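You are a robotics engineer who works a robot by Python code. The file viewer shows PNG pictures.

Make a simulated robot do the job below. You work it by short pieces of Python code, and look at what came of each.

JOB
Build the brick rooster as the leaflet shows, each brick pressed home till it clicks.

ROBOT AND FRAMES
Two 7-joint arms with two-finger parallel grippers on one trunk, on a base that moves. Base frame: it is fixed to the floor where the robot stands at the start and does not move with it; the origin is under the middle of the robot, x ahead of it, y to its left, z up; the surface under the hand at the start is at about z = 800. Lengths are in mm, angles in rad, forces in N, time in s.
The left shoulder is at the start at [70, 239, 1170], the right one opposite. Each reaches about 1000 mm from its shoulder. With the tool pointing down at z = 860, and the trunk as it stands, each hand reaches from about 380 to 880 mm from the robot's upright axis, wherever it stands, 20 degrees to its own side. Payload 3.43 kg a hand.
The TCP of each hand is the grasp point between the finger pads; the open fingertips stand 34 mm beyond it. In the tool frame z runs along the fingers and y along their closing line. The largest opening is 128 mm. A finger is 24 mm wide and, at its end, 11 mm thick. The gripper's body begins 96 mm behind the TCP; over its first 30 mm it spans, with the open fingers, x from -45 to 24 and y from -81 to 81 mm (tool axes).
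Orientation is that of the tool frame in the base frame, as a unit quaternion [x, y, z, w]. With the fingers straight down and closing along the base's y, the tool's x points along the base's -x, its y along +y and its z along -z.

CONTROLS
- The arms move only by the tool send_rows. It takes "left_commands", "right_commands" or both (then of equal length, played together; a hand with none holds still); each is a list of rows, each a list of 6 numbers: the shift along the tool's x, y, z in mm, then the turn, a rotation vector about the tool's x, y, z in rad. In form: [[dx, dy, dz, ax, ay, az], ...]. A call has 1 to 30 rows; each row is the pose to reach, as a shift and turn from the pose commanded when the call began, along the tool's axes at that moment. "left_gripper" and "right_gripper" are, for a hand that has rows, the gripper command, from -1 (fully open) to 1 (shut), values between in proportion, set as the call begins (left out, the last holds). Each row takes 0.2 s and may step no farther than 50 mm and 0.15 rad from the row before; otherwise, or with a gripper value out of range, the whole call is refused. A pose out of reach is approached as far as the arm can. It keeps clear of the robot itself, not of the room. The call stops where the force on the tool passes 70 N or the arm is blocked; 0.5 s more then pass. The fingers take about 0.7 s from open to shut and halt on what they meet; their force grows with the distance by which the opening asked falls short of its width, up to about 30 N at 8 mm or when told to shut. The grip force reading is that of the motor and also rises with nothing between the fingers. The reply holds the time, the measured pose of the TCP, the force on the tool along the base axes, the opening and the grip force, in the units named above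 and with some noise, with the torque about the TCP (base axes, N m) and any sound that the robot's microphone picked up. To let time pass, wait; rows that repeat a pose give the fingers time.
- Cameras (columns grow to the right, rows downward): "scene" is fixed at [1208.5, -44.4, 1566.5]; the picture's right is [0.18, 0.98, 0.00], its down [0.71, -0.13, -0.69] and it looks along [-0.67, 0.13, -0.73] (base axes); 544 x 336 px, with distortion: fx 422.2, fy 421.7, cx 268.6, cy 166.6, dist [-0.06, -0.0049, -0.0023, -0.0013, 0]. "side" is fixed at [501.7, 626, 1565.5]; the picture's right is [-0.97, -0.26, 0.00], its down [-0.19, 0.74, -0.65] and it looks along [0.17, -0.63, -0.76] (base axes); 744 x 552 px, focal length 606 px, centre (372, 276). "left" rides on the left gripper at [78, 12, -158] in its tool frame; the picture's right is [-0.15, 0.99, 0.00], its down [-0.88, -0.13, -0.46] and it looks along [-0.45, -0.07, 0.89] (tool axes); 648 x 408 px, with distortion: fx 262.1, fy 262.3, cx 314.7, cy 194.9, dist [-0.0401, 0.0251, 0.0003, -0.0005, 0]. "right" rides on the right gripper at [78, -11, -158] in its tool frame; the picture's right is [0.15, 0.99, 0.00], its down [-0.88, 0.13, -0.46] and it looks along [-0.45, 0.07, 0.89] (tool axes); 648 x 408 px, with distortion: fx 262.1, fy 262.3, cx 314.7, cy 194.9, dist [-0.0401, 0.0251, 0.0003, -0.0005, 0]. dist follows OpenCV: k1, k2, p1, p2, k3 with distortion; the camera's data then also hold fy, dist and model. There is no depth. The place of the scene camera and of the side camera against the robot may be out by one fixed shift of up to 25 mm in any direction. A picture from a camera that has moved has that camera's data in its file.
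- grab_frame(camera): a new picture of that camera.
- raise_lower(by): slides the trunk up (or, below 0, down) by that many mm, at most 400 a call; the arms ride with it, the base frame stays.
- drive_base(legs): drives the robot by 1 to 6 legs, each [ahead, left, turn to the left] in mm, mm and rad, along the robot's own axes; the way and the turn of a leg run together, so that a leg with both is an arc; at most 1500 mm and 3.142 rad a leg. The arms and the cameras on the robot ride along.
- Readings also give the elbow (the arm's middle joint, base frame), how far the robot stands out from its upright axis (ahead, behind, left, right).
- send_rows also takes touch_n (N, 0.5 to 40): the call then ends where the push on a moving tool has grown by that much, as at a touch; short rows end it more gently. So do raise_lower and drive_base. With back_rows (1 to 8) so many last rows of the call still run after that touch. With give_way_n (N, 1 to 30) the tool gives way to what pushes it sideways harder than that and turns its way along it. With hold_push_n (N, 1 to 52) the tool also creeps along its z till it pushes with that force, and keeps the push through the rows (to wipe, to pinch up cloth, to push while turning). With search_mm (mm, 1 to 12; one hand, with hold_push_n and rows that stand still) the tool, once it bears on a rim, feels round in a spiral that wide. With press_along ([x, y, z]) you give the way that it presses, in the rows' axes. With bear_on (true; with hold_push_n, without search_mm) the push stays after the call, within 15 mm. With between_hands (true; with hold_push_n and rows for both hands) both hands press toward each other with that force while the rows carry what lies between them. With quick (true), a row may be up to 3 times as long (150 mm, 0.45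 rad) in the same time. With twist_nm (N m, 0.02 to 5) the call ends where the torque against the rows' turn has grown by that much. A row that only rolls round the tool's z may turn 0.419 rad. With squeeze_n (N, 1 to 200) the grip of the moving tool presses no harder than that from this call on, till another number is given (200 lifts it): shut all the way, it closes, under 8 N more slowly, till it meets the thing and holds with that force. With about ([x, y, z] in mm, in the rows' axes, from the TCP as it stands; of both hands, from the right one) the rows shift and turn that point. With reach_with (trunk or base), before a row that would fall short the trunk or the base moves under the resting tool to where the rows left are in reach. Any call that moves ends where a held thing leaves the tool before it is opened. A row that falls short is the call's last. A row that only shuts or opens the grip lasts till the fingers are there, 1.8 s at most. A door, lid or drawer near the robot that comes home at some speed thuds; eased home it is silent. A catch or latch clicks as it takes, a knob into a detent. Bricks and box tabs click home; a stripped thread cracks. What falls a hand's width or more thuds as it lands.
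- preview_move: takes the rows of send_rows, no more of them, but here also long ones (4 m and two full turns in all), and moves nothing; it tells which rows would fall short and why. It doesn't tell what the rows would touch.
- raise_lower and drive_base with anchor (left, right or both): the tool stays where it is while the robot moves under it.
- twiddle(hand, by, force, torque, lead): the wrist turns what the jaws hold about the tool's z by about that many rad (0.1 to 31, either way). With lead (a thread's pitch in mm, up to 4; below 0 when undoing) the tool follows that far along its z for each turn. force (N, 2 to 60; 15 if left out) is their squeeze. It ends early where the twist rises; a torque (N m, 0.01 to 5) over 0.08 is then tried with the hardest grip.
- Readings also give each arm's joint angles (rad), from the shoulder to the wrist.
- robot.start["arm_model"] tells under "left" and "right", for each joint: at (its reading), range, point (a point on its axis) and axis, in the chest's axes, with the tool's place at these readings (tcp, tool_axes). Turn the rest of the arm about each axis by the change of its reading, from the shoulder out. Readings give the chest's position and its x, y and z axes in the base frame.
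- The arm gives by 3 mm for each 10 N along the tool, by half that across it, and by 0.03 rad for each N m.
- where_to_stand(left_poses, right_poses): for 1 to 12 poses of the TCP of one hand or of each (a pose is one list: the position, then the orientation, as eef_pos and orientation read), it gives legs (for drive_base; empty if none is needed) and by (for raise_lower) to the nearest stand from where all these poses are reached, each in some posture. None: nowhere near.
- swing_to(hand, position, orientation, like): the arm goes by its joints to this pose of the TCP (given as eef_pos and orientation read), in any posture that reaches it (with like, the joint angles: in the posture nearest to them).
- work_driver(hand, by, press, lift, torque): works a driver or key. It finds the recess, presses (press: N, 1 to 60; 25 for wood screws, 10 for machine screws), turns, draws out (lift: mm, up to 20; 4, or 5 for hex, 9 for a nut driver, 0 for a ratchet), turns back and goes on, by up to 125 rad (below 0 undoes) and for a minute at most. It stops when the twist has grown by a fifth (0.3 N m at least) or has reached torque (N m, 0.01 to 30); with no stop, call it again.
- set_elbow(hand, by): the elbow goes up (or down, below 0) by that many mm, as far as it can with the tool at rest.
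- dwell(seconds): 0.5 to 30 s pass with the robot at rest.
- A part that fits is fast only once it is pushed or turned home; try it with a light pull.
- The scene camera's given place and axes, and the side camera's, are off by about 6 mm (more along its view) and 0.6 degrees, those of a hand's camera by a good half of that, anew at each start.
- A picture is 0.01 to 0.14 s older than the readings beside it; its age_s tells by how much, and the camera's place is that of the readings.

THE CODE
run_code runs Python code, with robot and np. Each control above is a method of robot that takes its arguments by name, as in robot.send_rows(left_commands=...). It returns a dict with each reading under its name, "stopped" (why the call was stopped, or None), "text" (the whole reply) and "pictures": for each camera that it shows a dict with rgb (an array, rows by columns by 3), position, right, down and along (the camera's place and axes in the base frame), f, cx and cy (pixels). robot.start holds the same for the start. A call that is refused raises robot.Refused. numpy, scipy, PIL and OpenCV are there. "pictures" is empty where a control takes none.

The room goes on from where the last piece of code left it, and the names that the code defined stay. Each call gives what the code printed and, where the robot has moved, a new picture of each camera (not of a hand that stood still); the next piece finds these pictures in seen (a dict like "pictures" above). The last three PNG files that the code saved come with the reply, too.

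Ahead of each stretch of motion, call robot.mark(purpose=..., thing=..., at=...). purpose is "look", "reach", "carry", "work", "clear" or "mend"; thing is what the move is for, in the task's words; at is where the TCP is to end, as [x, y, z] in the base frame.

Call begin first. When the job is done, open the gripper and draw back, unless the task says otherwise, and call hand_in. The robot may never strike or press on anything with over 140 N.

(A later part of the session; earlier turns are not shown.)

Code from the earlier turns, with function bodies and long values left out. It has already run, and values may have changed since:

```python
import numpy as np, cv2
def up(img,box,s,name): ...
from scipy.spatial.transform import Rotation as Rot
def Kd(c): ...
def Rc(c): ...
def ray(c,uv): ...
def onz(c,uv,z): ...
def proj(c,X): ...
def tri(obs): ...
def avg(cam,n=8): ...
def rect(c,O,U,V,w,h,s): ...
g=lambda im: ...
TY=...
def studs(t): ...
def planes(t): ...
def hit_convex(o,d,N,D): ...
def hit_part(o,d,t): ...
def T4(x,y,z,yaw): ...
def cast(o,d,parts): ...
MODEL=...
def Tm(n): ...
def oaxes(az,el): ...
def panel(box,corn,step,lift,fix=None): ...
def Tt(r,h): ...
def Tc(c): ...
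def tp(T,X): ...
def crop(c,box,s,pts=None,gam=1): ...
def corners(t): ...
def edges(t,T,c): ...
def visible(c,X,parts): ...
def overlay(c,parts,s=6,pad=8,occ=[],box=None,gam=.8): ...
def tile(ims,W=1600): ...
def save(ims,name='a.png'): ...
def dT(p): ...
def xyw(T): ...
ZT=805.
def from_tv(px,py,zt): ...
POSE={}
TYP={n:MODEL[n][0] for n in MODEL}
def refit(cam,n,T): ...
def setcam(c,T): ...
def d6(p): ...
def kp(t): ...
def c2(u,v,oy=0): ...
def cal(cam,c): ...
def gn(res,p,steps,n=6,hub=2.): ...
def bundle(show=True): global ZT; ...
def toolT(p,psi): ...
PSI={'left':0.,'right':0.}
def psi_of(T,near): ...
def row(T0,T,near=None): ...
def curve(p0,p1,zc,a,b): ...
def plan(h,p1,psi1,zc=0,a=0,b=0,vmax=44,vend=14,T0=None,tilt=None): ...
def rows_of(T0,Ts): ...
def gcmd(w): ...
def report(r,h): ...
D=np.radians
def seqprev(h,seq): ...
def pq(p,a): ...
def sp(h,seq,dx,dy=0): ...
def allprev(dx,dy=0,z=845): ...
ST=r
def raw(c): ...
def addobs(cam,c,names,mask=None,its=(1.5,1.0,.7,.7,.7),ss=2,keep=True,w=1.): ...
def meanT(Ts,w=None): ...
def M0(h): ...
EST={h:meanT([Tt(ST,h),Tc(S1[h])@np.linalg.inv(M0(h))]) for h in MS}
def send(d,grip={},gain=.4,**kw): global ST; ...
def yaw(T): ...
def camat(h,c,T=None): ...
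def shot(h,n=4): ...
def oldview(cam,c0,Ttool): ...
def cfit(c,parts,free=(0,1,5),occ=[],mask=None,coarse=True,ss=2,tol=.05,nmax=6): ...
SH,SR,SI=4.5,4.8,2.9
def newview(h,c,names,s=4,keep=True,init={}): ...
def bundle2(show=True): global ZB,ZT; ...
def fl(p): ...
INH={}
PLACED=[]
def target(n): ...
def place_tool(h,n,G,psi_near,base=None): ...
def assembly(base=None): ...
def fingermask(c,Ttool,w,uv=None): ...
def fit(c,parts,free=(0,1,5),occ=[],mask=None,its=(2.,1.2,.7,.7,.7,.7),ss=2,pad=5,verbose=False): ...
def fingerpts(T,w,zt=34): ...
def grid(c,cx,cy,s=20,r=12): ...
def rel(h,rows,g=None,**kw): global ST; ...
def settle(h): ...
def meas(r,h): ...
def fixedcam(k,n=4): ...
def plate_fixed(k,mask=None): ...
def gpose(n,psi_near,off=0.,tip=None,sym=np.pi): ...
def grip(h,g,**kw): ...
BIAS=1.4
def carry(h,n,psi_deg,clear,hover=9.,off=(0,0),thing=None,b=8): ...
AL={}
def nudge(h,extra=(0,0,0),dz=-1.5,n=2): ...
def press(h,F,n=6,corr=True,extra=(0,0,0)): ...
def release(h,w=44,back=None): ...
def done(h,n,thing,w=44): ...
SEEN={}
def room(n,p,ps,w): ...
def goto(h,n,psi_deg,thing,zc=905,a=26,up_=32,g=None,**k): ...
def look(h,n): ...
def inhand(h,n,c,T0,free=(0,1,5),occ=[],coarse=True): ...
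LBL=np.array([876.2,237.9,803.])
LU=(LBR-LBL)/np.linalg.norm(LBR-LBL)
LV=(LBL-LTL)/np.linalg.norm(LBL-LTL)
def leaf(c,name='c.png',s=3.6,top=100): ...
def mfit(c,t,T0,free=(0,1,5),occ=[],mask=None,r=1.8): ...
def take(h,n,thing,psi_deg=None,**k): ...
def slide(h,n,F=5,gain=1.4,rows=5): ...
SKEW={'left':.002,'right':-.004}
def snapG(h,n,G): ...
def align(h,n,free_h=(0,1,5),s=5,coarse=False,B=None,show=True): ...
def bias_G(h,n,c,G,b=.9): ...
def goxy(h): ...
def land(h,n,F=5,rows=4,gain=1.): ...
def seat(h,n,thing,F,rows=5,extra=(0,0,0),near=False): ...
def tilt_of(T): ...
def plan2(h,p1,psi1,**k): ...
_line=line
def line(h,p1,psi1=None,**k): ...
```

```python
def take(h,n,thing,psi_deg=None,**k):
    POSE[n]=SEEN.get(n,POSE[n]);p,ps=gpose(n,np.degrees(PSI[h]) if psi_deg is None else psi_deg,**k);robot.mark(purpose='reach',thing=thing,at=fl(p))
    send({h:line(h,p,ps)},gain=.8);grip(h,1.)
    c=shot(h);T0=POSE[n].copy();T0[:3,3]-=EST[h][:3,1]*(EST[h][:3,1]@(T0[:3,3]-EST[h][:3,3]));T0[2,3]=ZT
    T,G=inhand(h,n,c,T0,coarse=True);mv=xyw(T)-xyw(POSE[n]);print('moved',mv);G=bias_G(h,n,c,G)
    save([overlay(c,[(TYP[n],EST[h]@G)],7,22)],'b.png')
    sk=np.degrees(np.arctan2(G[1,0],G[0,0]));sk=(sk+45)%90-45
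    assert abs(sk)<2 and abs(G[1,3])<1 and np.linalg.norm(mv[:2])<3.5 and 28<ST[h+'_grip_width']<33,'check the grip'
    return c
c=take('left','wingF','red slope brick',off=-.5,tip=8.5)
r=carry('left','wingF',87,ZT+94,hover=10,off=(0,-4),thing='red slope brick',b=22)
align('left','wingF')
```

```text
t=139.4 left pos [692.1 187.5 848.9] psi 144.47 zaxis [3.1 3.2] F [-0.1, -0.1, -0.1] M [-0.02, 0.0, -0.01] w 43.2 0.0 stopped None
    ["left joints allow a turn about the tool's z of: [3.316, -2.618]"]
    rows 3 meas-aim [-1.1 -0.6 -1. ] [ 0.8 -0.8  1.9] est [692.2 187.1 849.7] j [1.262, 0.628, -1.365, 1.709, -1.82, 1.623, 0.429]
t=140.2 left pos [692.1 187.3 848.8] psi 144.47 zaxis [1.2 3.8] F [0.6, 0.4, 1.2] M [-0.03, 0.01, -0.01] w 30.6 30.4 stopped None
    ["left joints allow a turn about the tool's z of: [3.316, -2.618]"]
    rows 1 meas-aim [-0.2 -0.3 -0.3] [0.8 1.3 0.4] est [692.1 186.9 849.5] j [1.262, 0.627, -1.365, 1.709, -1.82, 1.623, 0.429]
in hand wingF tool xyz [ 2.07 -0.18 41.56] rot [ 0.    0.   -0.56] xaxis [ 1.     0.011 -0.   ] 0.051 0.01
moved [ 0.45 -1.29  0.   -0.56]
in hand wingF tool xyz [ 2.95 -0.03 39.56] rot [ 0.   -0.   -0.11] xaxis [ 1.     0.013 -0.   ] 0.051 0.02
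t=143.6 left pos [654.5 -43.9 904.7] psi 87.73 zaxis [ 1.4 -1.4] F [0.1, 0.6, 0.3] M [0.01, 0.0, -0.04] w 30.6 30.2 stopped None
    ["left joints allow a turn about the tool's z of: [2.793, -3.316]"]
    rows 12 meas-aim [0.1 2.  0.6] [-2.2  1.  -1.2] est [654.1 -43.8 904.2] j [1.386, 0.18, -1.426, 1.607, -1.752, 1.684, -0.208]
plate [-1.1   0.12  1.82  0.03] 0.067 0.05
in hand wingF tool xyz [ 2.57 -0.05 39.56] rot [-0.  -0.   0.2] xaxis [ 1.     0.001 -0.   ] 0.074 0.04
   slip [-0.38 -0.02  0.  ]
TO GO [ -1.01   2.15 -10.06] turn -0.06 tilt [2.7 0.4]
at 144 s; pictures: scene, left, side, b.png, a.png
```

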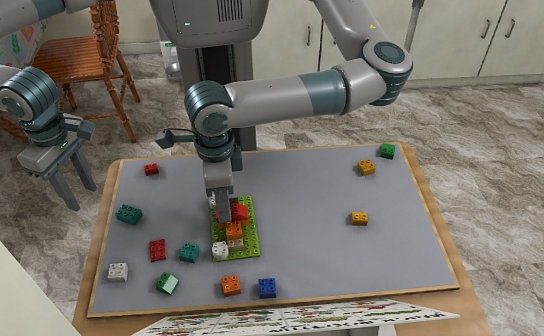

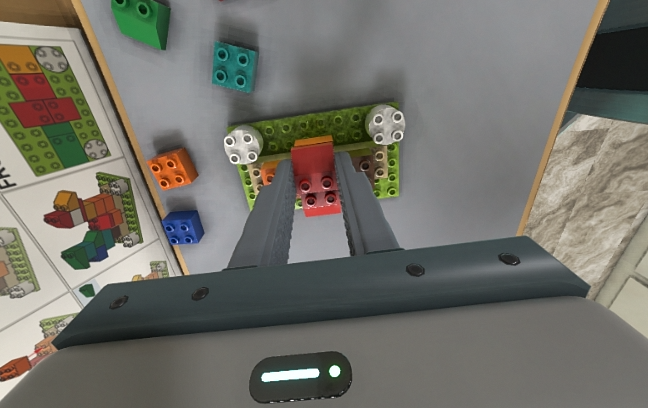

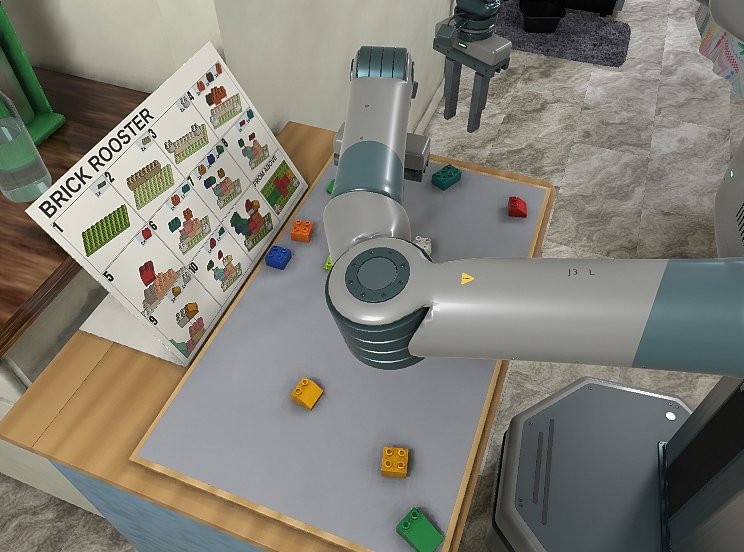

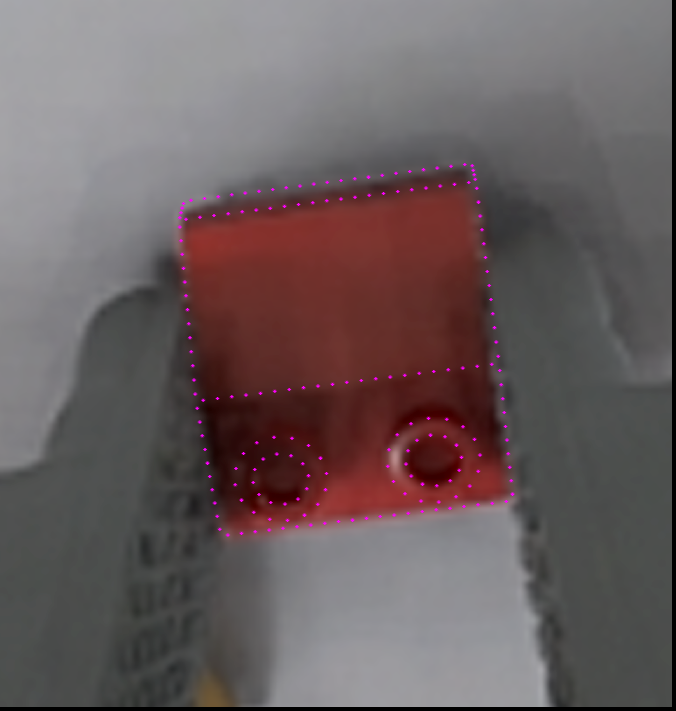

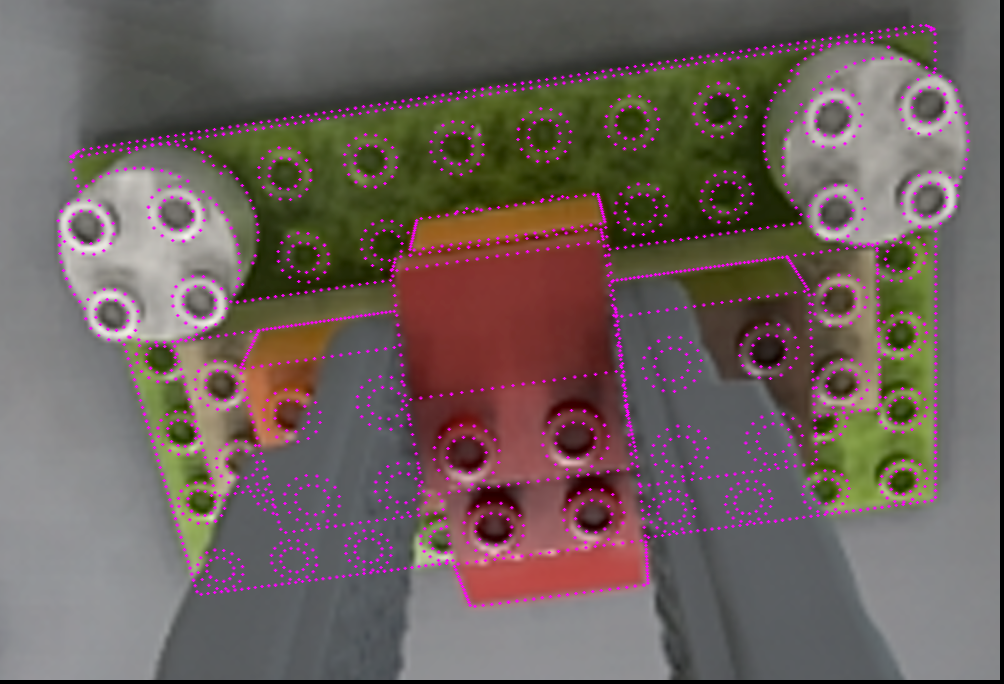

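```python
def land(h,n,F=5,rows=None,gain=1.):
    rows=rows or int(np.clip(np.ceil((-AL['go'][2]-3.3)/1.7)+1,2,8))
    T=T4(*(goxy(h)*gain),0)@EST[h];T[:3,:3]=Rot.from_euler('z',AL['turn']).as_matrix()@T[:3,:3]
    r=rel(h,[row(EST[h],T)]*rows,hold_push_n=F);align(h,n,B=AL['B'],show=False);return r
ok=seat('left','wingF','red slope brick',20)
```

```text
t=144.9 left pos [653.2 -41.7 897.6] psi 87.57 zaxis [-0.1 -2.8] F [-0.2, 0.3, 5.6] M [-0.02, -0.02, -0.03] w 30.6 30.4 stopped None
    ["left joints allow a turn about the tool's z of: [2.793, -3.316]"]
    est [653.6 -42.1 898.1] mean F [-0.28, 0.2, 1.77]
plate [-0.54 -0.33  1.83  0.09] 0.068 0.01
in hand wingF tool xyz [ 2.5  -0.08 39.56] rot [-0.   0.   0.2] xaxis [ 1.    -0.002 -0.   ] 0.081 0.02
   slip [-0.07 -0.03  0.  ]
TO GO [ 0.04  0.06 -3.97] turn 0.15 tilt [2.3 2.4]
t=146.1 left pos [653.6 -41.5 894.1] psi 87.57 zaxis [ 2.8 -2.9] F [-1.0, 1.6, 19.3] M [0.07, 0.07, -0.01] w 30.6 30.3 stopped None
    ["left joints allow a turn about the tool's z of: [2.793, -3.316]", 'heard: click']
    est [653.9 -41.5 894.4] mean F [-0.87, 1.03, 13.03]
sank 3.7 of 4.0 CLICK
plate [-0.15  0.25  1.59  0.05] 0.069 0.04
in hand wingF tool xyz [ 2.6  -0.06 39.56] rot [-0.  -0.   0.1] xaxis [ 1. -0. -0.] 0.07 0.08
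   slip [ 0.1   0.02 -0.  ]
TO GO [ 0.05  0.09 -0.51] turn 0.16 tilt [0.9 1.6]
CLICKED
at 146 s; pictures: scene, left, side, a.png
```

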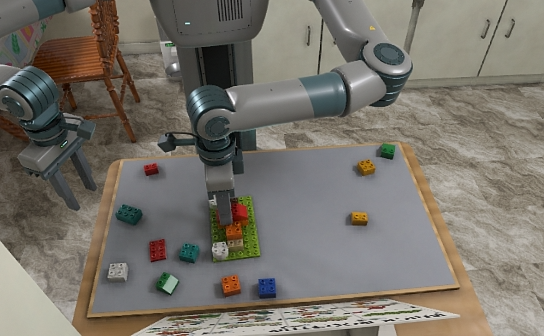

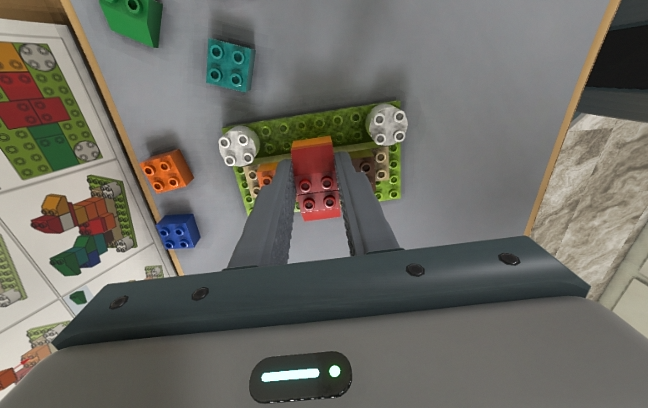

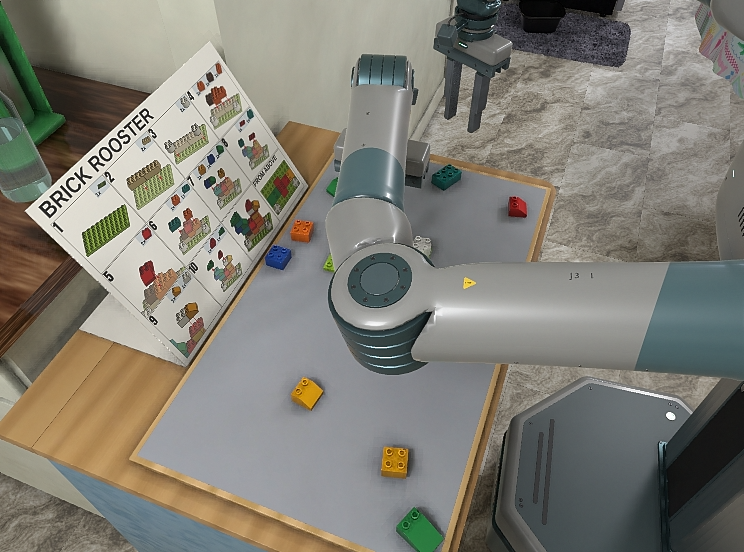

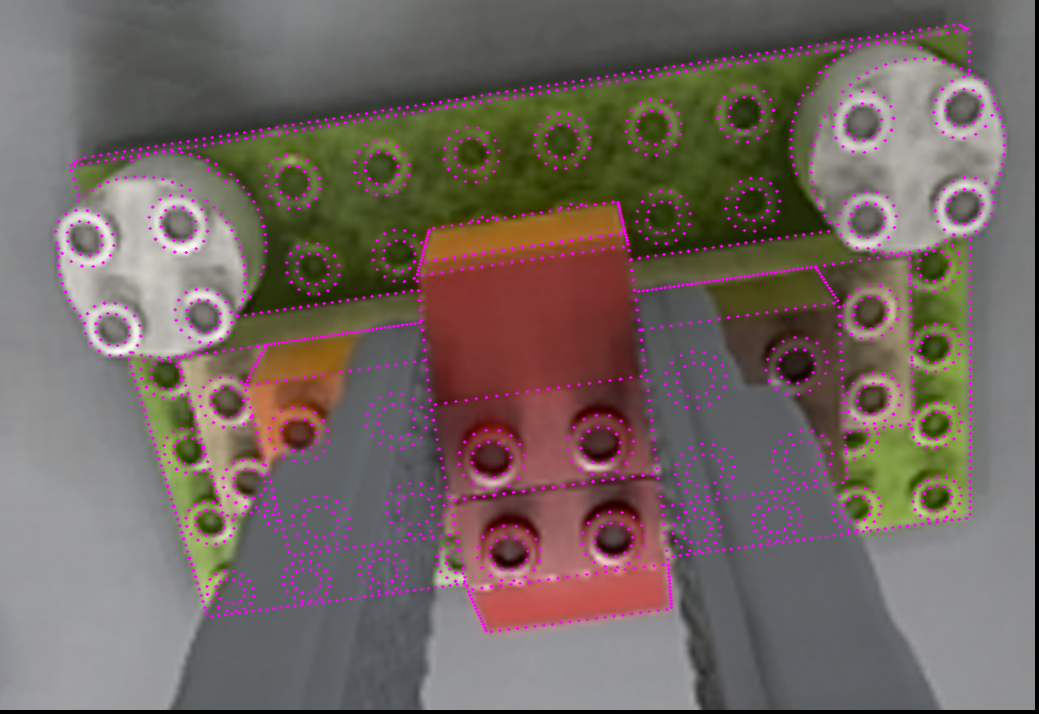

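```python
done('left','wingF','red slope brick',44)
c=goto('left','yel',9,'yellow 2x2 brick',zc=945,a=30,up_=36,sym=np.pi/2)
h='right';EST[h]=meanT([EST[h],meas(ST,h)])
sc=fixedcam('scene');X=tp(EST[h],[[x,y,zz] for x in(60,105) for y in(-36,14) for zz in(-150,-195)]);uv=proj(sc,X);cx_,cy_=uv.mean(0)
ims=[crop(sc,(cx_-45,cy_-35,cx_+35,cy_+45),8,uv)]
sd=fixedcam('side');X=tp(EST['left'],[[x,y,zz] for x in(60,105) for y in(-13,37) for zz in(-150,-195)]);uv=proj(sc,X);cx_,cy_=uv.mean(0);ims.append(crop(sc,(cx_-40,cy_-35,cx_+40,cy_+45),8,uv));save(ims,'c.png')
c=goto('right','teal3',-122,'teal 2x3 brick',zc=0,a=0,off=6)
```

```text
t=146.8 left pos [653.8 -41.5 894.1] psi 87.57 zaxis [-2.9 -2.8] F [-1.7, -0.4, 4.8] M [-0.02, 0.0, 0.02] w 30.6 29.9 stopped None
    ["left joints allow a turn about the tool's z of: [2.793, -3.316]"]
    est [654.1 -42.4 894.5] mean F None
t=147.7 left pos [654.1 -41.7 895. ] psi 87.41 zaxis [-4.2  1.5] F [0.4, -0.8, -0.5] M [0.0, -0.02, -0.02] w 44.5 0.0 stopped None
    ["left joints allow a turn about the tool's z of: [2.793, -3.316]"]
    est [653.7 -41.6 895.2] mean F [0.02, 0.01, -0.55]
every row is in reach
t=151.1 left pos [545.1 310.  885.4] psi 9.06 zaxis [ 2.5 -5.8] F [1.0, -0.3, 0.0] M [-0.05, -0.01, 0.0] w 44.5 0.1 stopped None
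    ["left joints allow a turn about the tool's z of: [1.047, -4.887]"]
    rows 14 meas-aim [-1.6 -0.4 -1.7] [-5.3 -3.7  5.3] est [545.2 310.1 885.4] j [1.267, 1.075, -1.379, 2.21, -1.733, 1.588, -1.862]
seen yel [ 0.37 -1.84  0.    0.17] 0.068 0.02
every row is in reach
t=152.7 right pos [ 585.9 -246.1  881.9] psi -121.69 zaxis [0.8 2.7] F [0.3, 0.2, -0.2] M [0.0, -0.02, -0.03] w 45.4 0.2 stopped None
    ["right joints allow a turn about the tool's z of: [2.793, -3.142]"]
    rows 5 meas-aim [ 0.6  1.9 -0. ] [ 0.9 -1.4  1.1] est [ 585.7 -246.5  882.9] j [1.372, 0.885, -1.496, 2.1, -1.724, 1.56, 0.192]
seen teal3 [-0.92 -0.04  0.    0.2 ] 0.065 0.02
at 153 s; pictures: scene, right, left, side, c.png, a.png
```

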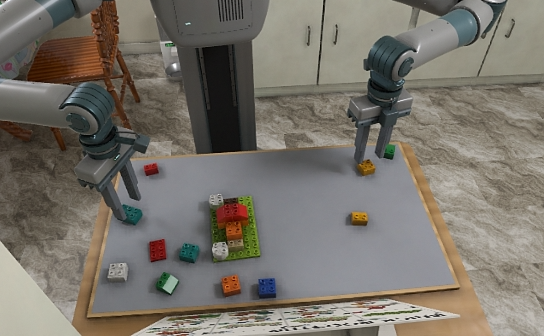

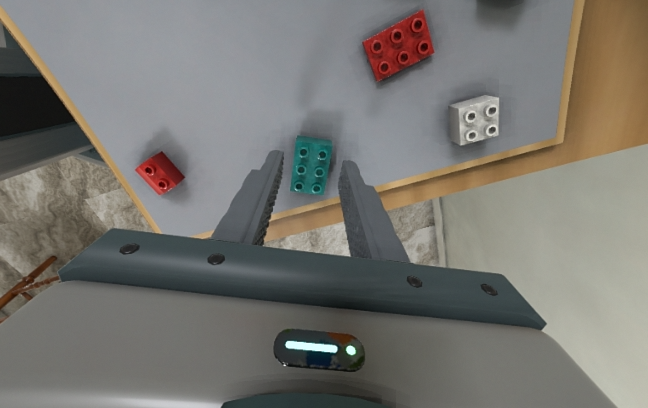

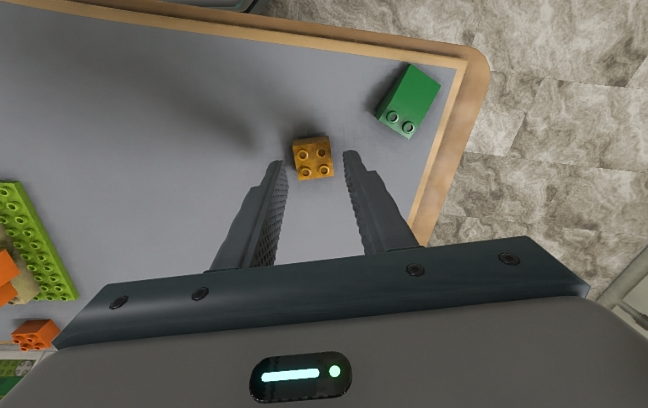

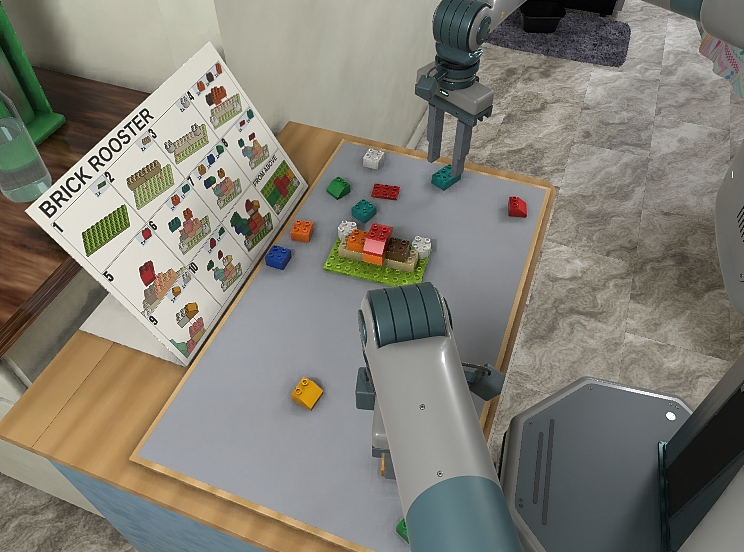

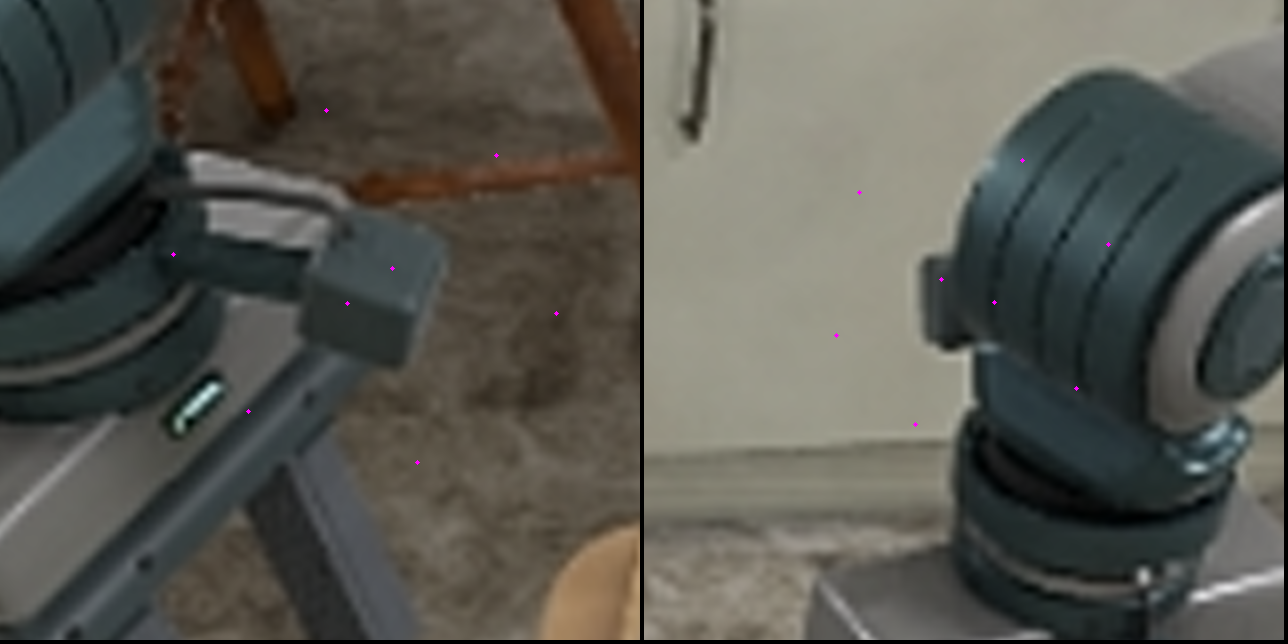

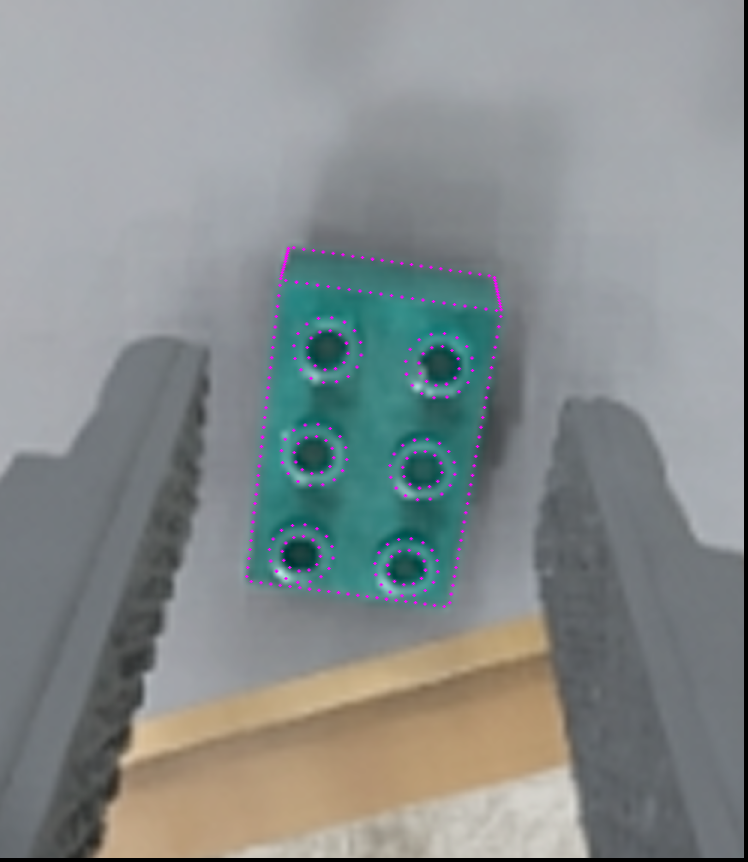

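```python
c=take('right','teal3','teal 2x3 brick',off=6)
r=carry('right','teal3',-183,ZT+88,hover=10,off=(-4,0),thing='teal 2x3 brick',b=22)
align('right','teal3')
```

```text
t=154.0 right pos [ 585.  -248.5  852. ] psi -121.69 zaxis [-1.   1.7] F [-0.5, 0.5, -0.5] M [-0.02, 0.03, 0.01] w 45.4 0.1 stopped None
    ["right joints allow a turn about the tool's z of: [2.793, -3.142]"]
    rows 3 meas-aim [-0.1 -0.3  1.1] [ 1.3  1.7 -2.4] est [ 584.1 -248.5  851.8] j [1.344, 0.885, -1.543, 2.086, -1.772, 1.508, 0.185]
t=154.9 right pos [ 585.1 -248.   851.8] psi -121.69 zaxis [-1.9  3.5] F [-0.3, -0.9, 1.5] M [-0.02, -0.03, -0.03] w 30.4 29.7 stopped None
    ["right joints allow a turn about the tool's z of: [2.793, -3.142]"]
    rows 1 meas-aim [0.7 0.5 0.2] [-0.4  1.7 -0.6] est [ 584.4 -248.2  852. ] j [1.344, 0.883, -1.543, 2.084, -1.77, 1.51, 0.185]
in hand teal3 tool xyz [-6.26 -0.05 44.  ] rot [ 0.    0.   -0.08] xaxis [ 1.    -0.001  0.002] 0.067 0.03
moved [ 0.04 -0.04  0.   -0.08]
in hand teal3 tool xyz [-5.4  -0.17 42.  ] rot [-0.    0.   -0.03] xaxis [ 1.    -0.     0.002] 0.065 0.03
t=158.3 right pos [615.8 -25.5 904.7] psi -182.64 zaxis [ 2. -0.] F [-0.6, 0.2, 0.7] M [-0.05, -0.02, 0.02] w 30.4 30.0 stopped None
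    ["right joints allow a turn about the tool's z of: [1.571, -4.538]"]
    rows 12 meas-aim [-0.2  1.1 -1.5] [-1.  -2.5  0.5] est [615.9 -25.8 904.9] j [1.407, 0.356, -1.482, 1.852, -1.716, 1.641, 1.527]
plate [ 0.05 -0.46  1.97 -0.08] 0.063 0.0
in hand teal3 tool xyz [-5.4  -0.14 42.  ] rot [ 0.    0.   -0.58] xaxis [1.    0.007 0.002] 0.06 0.01
   slip [-0.    0.03 -0.  ]
TO GO [ 4.15 -1.42 -8.19] turn -0.02 tilt [0.3 1.6]
at 158 s; pictures: scene, right, side, b.png, a.png
```

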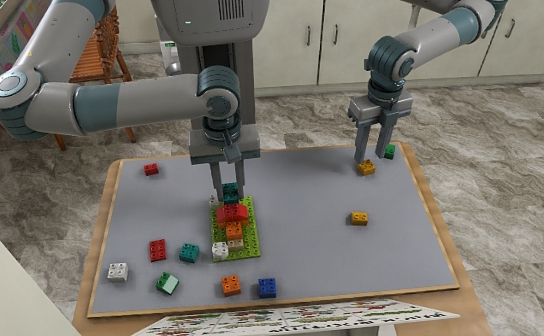

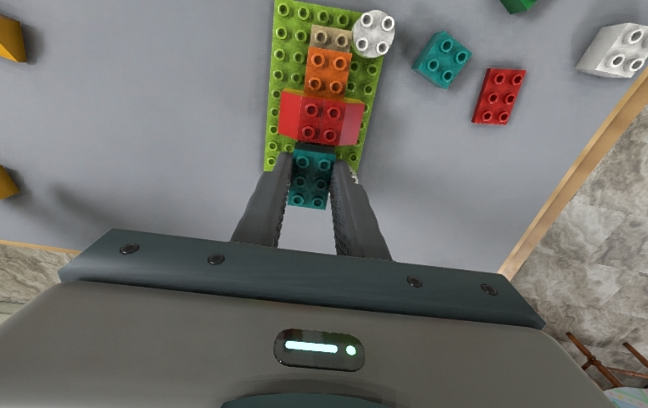

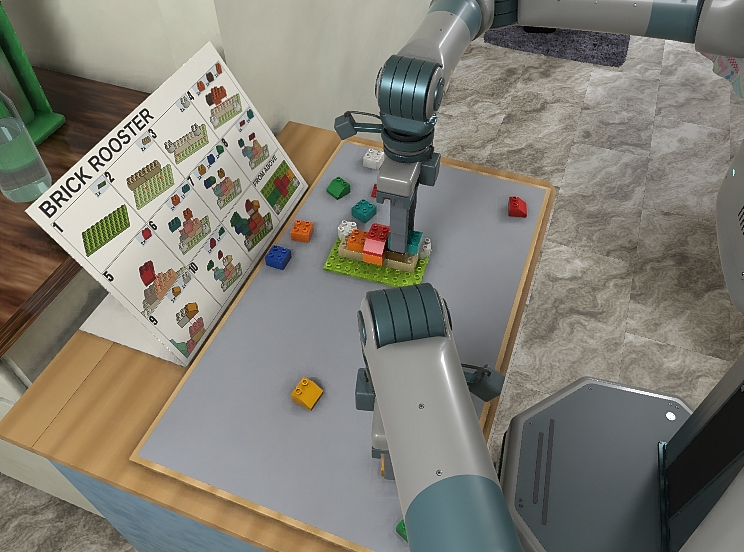

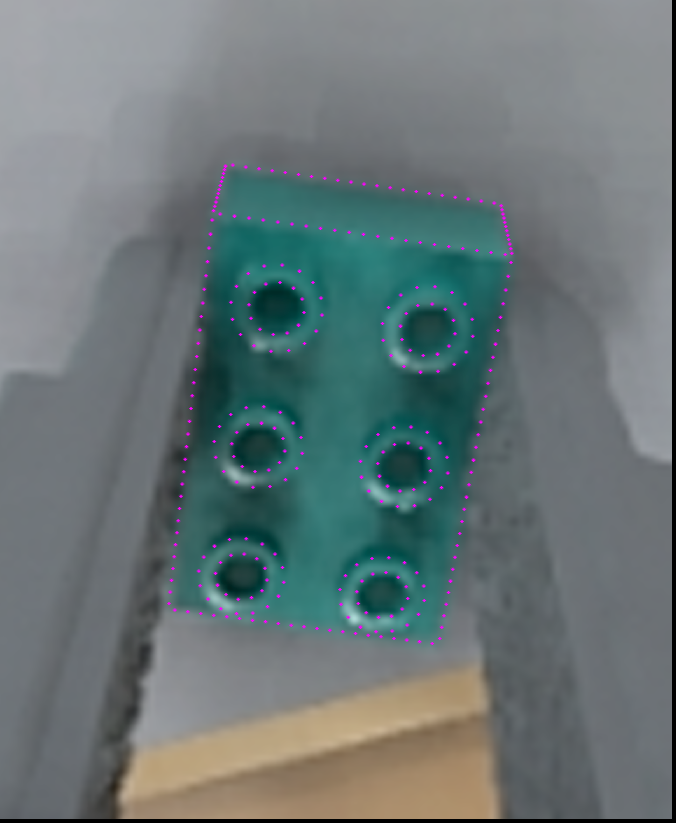

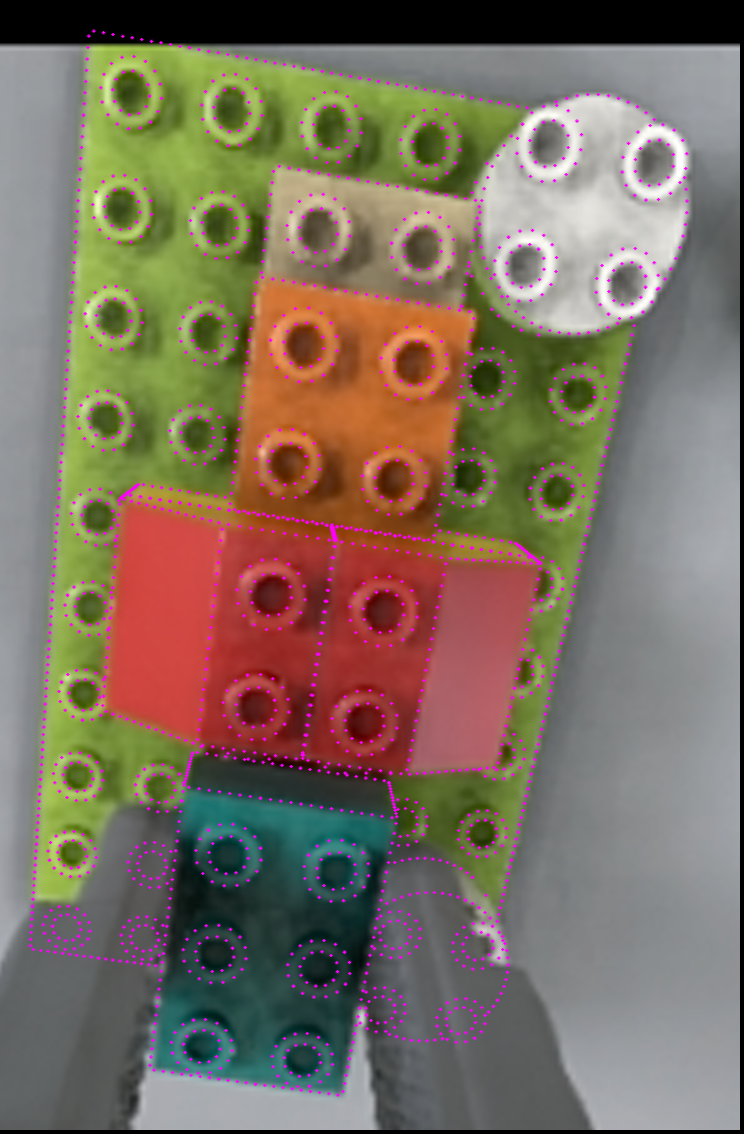

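```python
ok=seat('right','teal3','teal 2x3 brick',21,extra=(.2,0,0))
```

```text
t=159.1 right pos [621.8 -28.6 904.1] psi -182.64 zaxis [ 0. -0.] F [-0.4, 1.2, 0.7] M [0.0, 0.04, 0.01] w 30.4 29.8 stopped None
    ["right joints allow a turn about the tool's z of: [1.571, -4.363]"]
    rows 2 meas-aim [ 1.1 -1.8  0.3] [-0.1  0.7  0.2] est [621.2 -28.6 904.5] j [1.407, 0.361, -1.48, 1.84, -1.714, 1.639, 1.51]
plate [ 0.74 -0.3   1.18 -0.09] 0.061 0.01
in hand teal3 tool xyz [-5.39 -0.18 42.  ] rot [-0.    0.   -0.28] xaxis [1.    0.003 0.002] 0.059 0.01
   slip [ 0.01 -0.05  0.  ]
TO GO [-0.41  1.53 -8.55] turn -0.06 tilt [0.8 1.7]
t=160.2 right pos [621.5 -27.8 900.4] psi -182.64 zaxis [ 4.  -0.1] F [0.2, -0.6, 5.6] M [-0.02, 0.03, 0.01] w 30.4 30.2 stopped None
    ["right joints allow a turn about the tool's z of: [1.571, -4.363]"]
    est [621.4 -27.  900. ] mean F [-0.17, -0.21, 1.02]
plate [ 1.33 -0.28  1.64 -0.1 ] 0.062 0.03
in hand teal3 tool xyz [-5.42 -0.17 42.  ] rot [-0.    0.   -0.36] xaxis [1.    0.004 0.002] 0.057 0.01
   slip [-0.03  0.01 -0.  ]
TO GO [-0.12 -0.11 -3.61] turn -0.08 tilt [-2.4  0.9]
t=161.4 right pos [621.5 -27.4 895.9] psi -182.63 zaxis [6.1 3.9] F [-2.6, -2.3, 19.3] M [-0.11, 0.09, -0.01] w 30.4 29.9 stopped None
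    ["right joints allow a turn about the tool's z of: [1.571, -4.538]", 'heard: click']
    est [621.1 -26.8 896.5] mean F [-1.18, -1.43, 13.41]
sank 3.5 of 3.6 CLICK
plate [ 1.1  -0.01  1.52 -0.09] 0.062 0.01
in hand teal3 tool xyz [-5.41 -0.16 42.  ] rot [-0.    0.   -0.35] xaxis [1.    0.004 0.002] 0.057 0.01
   slip [ 0.01  0.01 -0.  ]
TO GO [-0.16 -0.09 -0.24] turn -0.08 tilt [-3.7 -0.9]
CLICKED
at 161 s; pictures: scene, right, side, a.png
```

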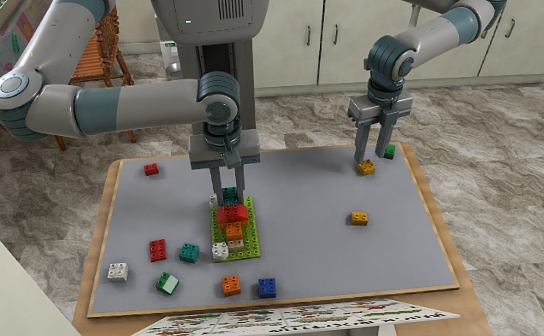

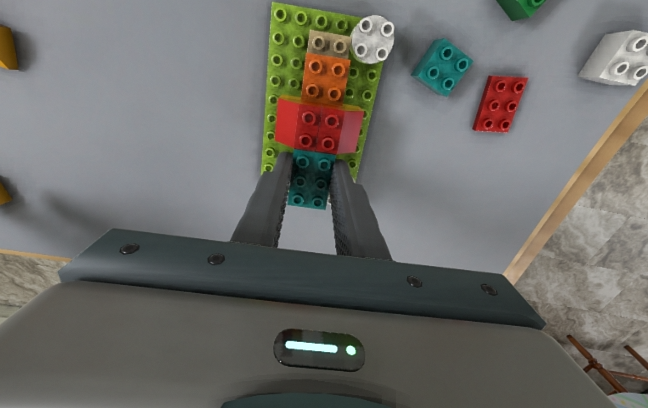

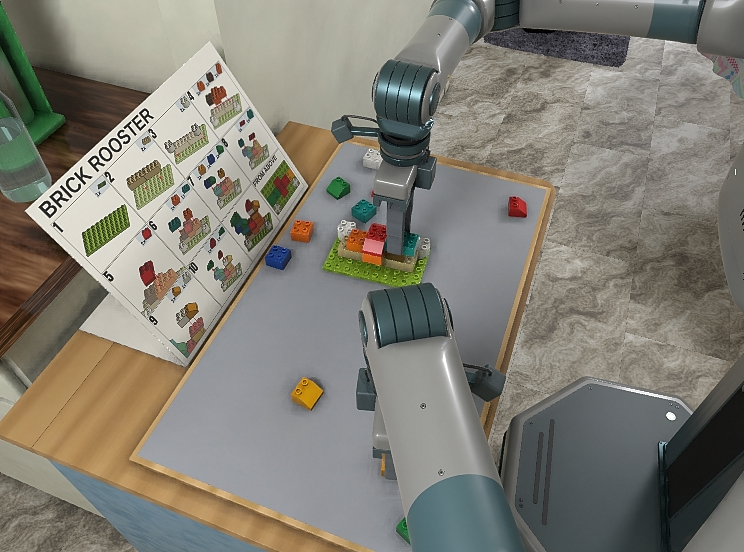

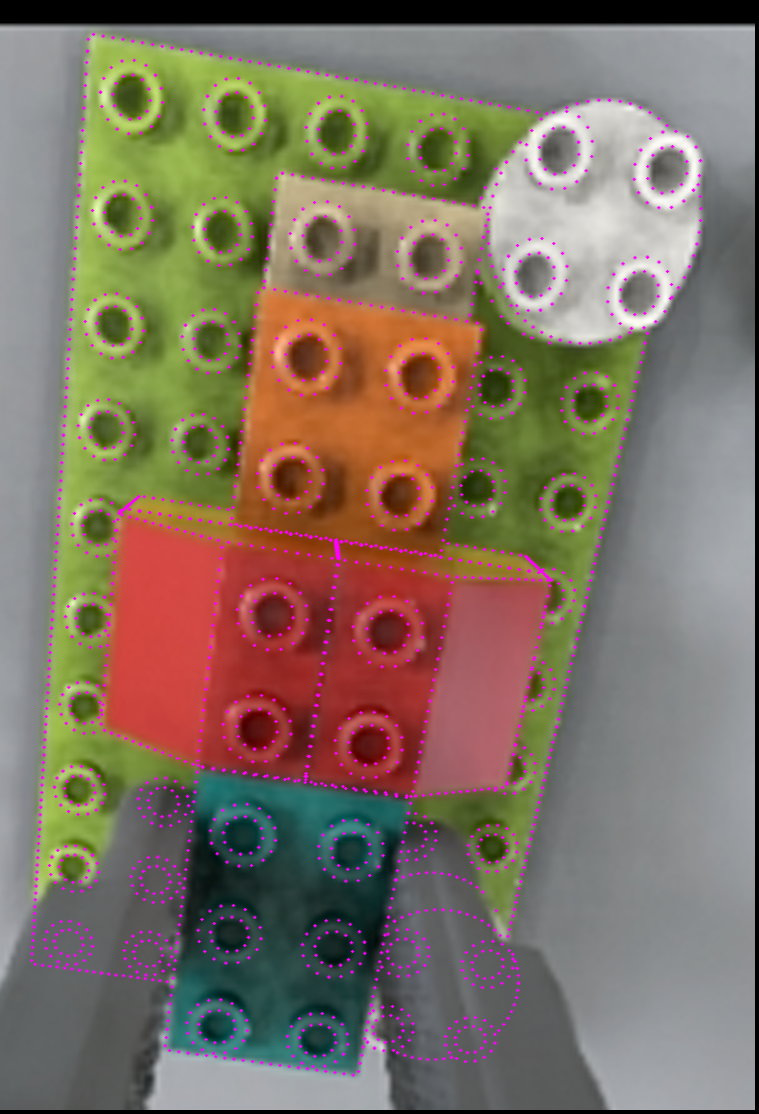

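```python
SKEW['right']=.001
LN=np.cross(LU,LV);LN*=np.sign(-LN[0])/np.linalg.norm(LN)
def pathgap(h,Ts,w,held=None,skip=()):
    X=[[x,sg*(w/2+y),zz] for sg in(-1,1) for x in(-12,-4,4,12) for y,zz in((0,34),(6,34),(12,34),(0,20),(12,20),(20,5))]
    if held:
        k=TY[TYP[held]];X+=list(tp(INH[h],[[a,b,0] for a in np.linspace(-k[0]*8,k[0]*8,9) for b in np.linspace(-16,16,5)]))
    Y=[[x,y,-96] for x in(-45,24) for y in(-81,81)]+[[100,y,-155] for y in(-30,30)]+[[x,y,-140] for x in(-55,40) for y in(-85,85)]
    parts=[(m,TYP[m],POSE[m]) for m in MODEL if m not in PLACED and m!=held and m not in skip]+[(m,TYP[m],target(m)) for m in PLACED if m not in skip]
    seq=[EST[h]]+list(Ts);worst=(99,'');lf=999;p0=seq[0][:2,3];p1=seq[-1][:2,3]
    for A,B in zip(seq[:-1],seq[1:]):
        for f in(.25,.5,.75,1):
            T=meanT([A,B],[1-f+1e-9,f]);W=tp(T,X);lf=min(lf,((np.vstack([W,tp(T,Y)])-LBL)@LN).min() if T[1,3]<330 else 999)
            if min(np.linalg.norm(T[:2,3]-p0),np.linalg.norm(T[:2,3]-p1))<2: continue
            for m,t,Tp in parts:
                k=TY[t];L=tp(np.linalg.inv(Tp),W);dd=np.linalg.norm(np.maximum(np.abs(L-[0,0,(k[2]+SH)/2])-[k[0]*8,k[1]*8,(k[2]+SH)/2],0),axis=1).min()
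                if dd<worst[0]: worst=(round(float(dd),1),m)
    print('path gap',worst,'leaflet %.0f'%lf);return worst[0],lf
def goto(h,n,psi_deg,thing,zc=905,a=26,up_=32,g=None,**k):
    p,ps=gpose(n,psi_deg,**k);Ts=plan2(h,p+[0,0,up_],ps,zc=zc,a=a,b=6,vend=20)
    pv=robot.preview_move(**{h+'_commands':rows_of(EST[h],(Ts+[toolT(p,ps)])[-30:])})['text'];print(pv)
    gap,lf=pathgap(h,Ts,ST[h+'_grip_width']);pathgap(h,[toolT(p+[0,0,up_],ps),toolT(p,ps)],45,skip=list(MODEL))
    assert 'every row is in reach' in pv and gap>6 and lf>12
    robot.mark(purpose='reach',thing=thing,at=fl(p));send({h:Ts},{} if g is None else {h:g},gain=.9)
    return look(h,n)
def carry(h,n,psi_deg,clear,hover=10.,off=(0,0),thing=None,b=8,a=16):
    p,ps=place_tool(h,n,INH[h],D(psi_deg));p[2]+=BIAS+.4
    Ts=plan2(h,p+POSE['base'][:3,:3]@[off[0],off[1],hover],ps,zc=clear+INH[h][2,3],a=a,b=b,vend=12)
    pv=robot.preview_move(**{h+'_commands':rows_of(EST[h],Ts)})['text'];print(pv);gap,lf=pathgap(h,Ts,31,held=n)
    assert 'every row is in reach' in pv and gap>5 and lf>12
    robot.mark(purpose='carry',thing=thing or n,at=fl(p));return send({h:Ts},gain=.8)
done('right','teal3','teal 2x3 brick',44)
c=goto('right','orB',-176,'orange 2x2 brick',zc=938,sym=np.pi/2)
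```

```text
t=162.1 right pos [621.7 -27.4 896. ] psi -182.63 zaxis [4.1 3.9] F [-2.3, -0.6, 4.4] M [-0.06, -0.06, 0.0] w 30.4 30.1 stopped None
    ["right joints allow a turn about the tool's z of: [1.571, -4.363]"]
    est [621.3 -26.8 896.6] mean F None
t=163.1 right pos [621.6 -27.3 896.2] psi -182.64 zaxis [ 2. -0.] F [0.1, -0.3, -0.5] M [0.01, -0.02, 0.02] w 44.6 0.0 stopped None
    ["right joints allow a turn about the tool's z of: [1.571, -4.363]"]
    est [621.  -26.7 896.9] mean F [0.02, -0.32, -0.11]
every row is in reach
path gap (13.0, 'wingB') leaflet 49
path gap (99, '') leaflet 32
t=165.3 right pos [796.3 -53.6 882.7] psi -175.87 zaxis [0. 0.] F [0.6, -0.3, 0.8] M [0.0, 0.0, 0.02] w 44.6 0.0 stopped None
    ["right joints allow a turn about the tool's z of: [2.094, -3.84]"]
    rows 8 meas-aim [-0.1 -0.7 -0.8] [ 1.2  1.1 -3. ] est [796.2 -52.6 882.3] j [1.424, 0.22, -1.482, 1.15, -1.728, 1.56, 0.85]
seen orB [-2.04  0.45  0.   -0.1 ] 0.049 0.01
at 165 s; pictures: scene, right, side, a.png
```

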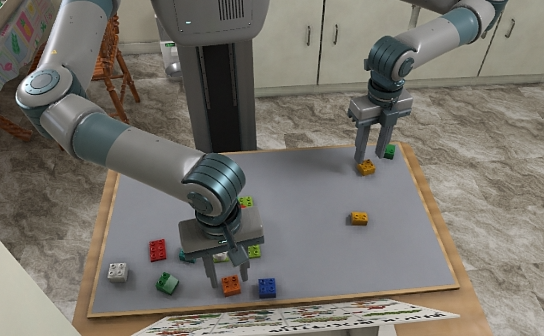

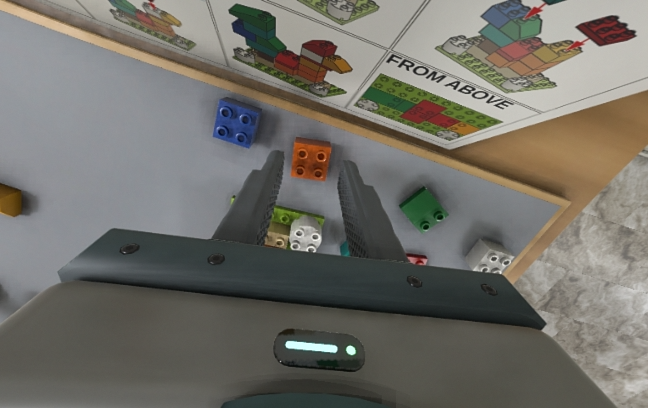

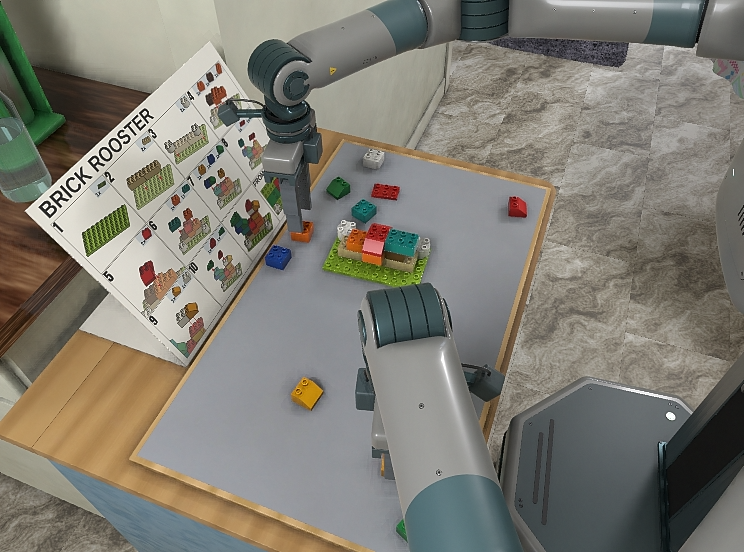

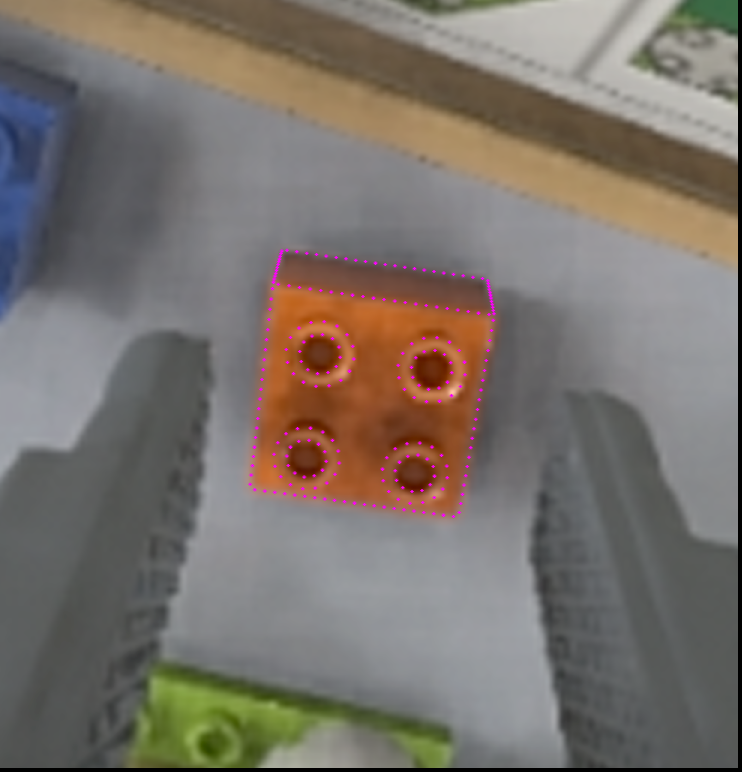

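```python
leaf(c,top=100)
c=take('right','orB','orange 2x2 brick',sym=np.pi/2)
r=carry('right','orB',-183,ZT+76,off=(4,0),thing='orange 2x2 brick',b=8)
align('right','orB')
```

```text
t=166.5 right pos [794.9 -51.8 851.3] psi -175.87 zaxis [0. 0.] F [0.0, 0.1, 0.5] M [0.01, -0.01, -0.01] w 44.6 0.1 stopped None
    ["right joints allow a turn about the tool's z of: [2.443, -3.84]"]
    rows 3 meas-aim [ 0.1  0.1 -0.5] [ 0.1 -0.2 -1.8] est [794.4 -51.4 850.5] j [1.384, 0.215, -1.499, 1.136, -1.752, 1.518, 0.846]
t=167.2 right pos [794.8 -51.8 851.4] psi -175.87 zaxis [ 0.1 -2. ] F [-0.3, 0.5, -0.5] M [0.02, -0.01, 0.03] w 30.5 30.2 stopped None
    ["right joints allow a turn about the tool's z of: [2.443, -3.84]"]
    rows 1 meas-aim [-0.1 -0.1 -0. ] [-1.4  0.3 -0.4] est [794.3 -51.5 850.5] j [1.384, 0.215, -1.499, 1.134, -1.752, 1.52, 0.846]
in hand orB tool xyz [-0.11  0.02 42.57] rot [ 0.   0.  -0.1] xaxis [ 1.  0. -0.] 0.056 0.01
moved [-0.04 -0.02  0.   -0.1 ]
in hand orB tool xyz [ 0.69 -0.04 40.57] rot [ 0.   -0.    0.09] xaxis [ 1.    -0.001 -0.   ] 0.056 0.03
every row is in reach
path gap (7.6, 'wingB') leaflet 32
t=169.1 right pos [691.  -31.7 905.2] psi -182.18 zaxis [-4.   0.1] F [-0.6, -0.6, 0.2] M [-0.02, 0.01, -0.02] w 30.5 30.3 stopped None
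    ["right joints allow a turn about the tool's z of: [1.745, -4.189]"]
    rows 7 meas-aim [-0.  -1.5 -0.5] [1.2 4.  6.2] est [691.  -30.9 904.7] j [1.421, 0.319, -1.47, 1.595, -1.712, 1.627, 1.3]
plate [ 0.91  1.05  2.61 -0.17] 0.066 0.01
in hand orB tool xyz [ 0.3  -0.13 40.57] rot [-0.   -0.   -0.18] xaxis [ 1.     0.004 -0.   ] 0.08 0.02
   slip [-0.39 -0.09 -0.  ]
TO GO [-2.55  2.21 -8.76] turn -0.40 tilt [ 3.1 -1.2]
at 169 s; pictures: scene, right, side, c.png, b.png, a.png
```

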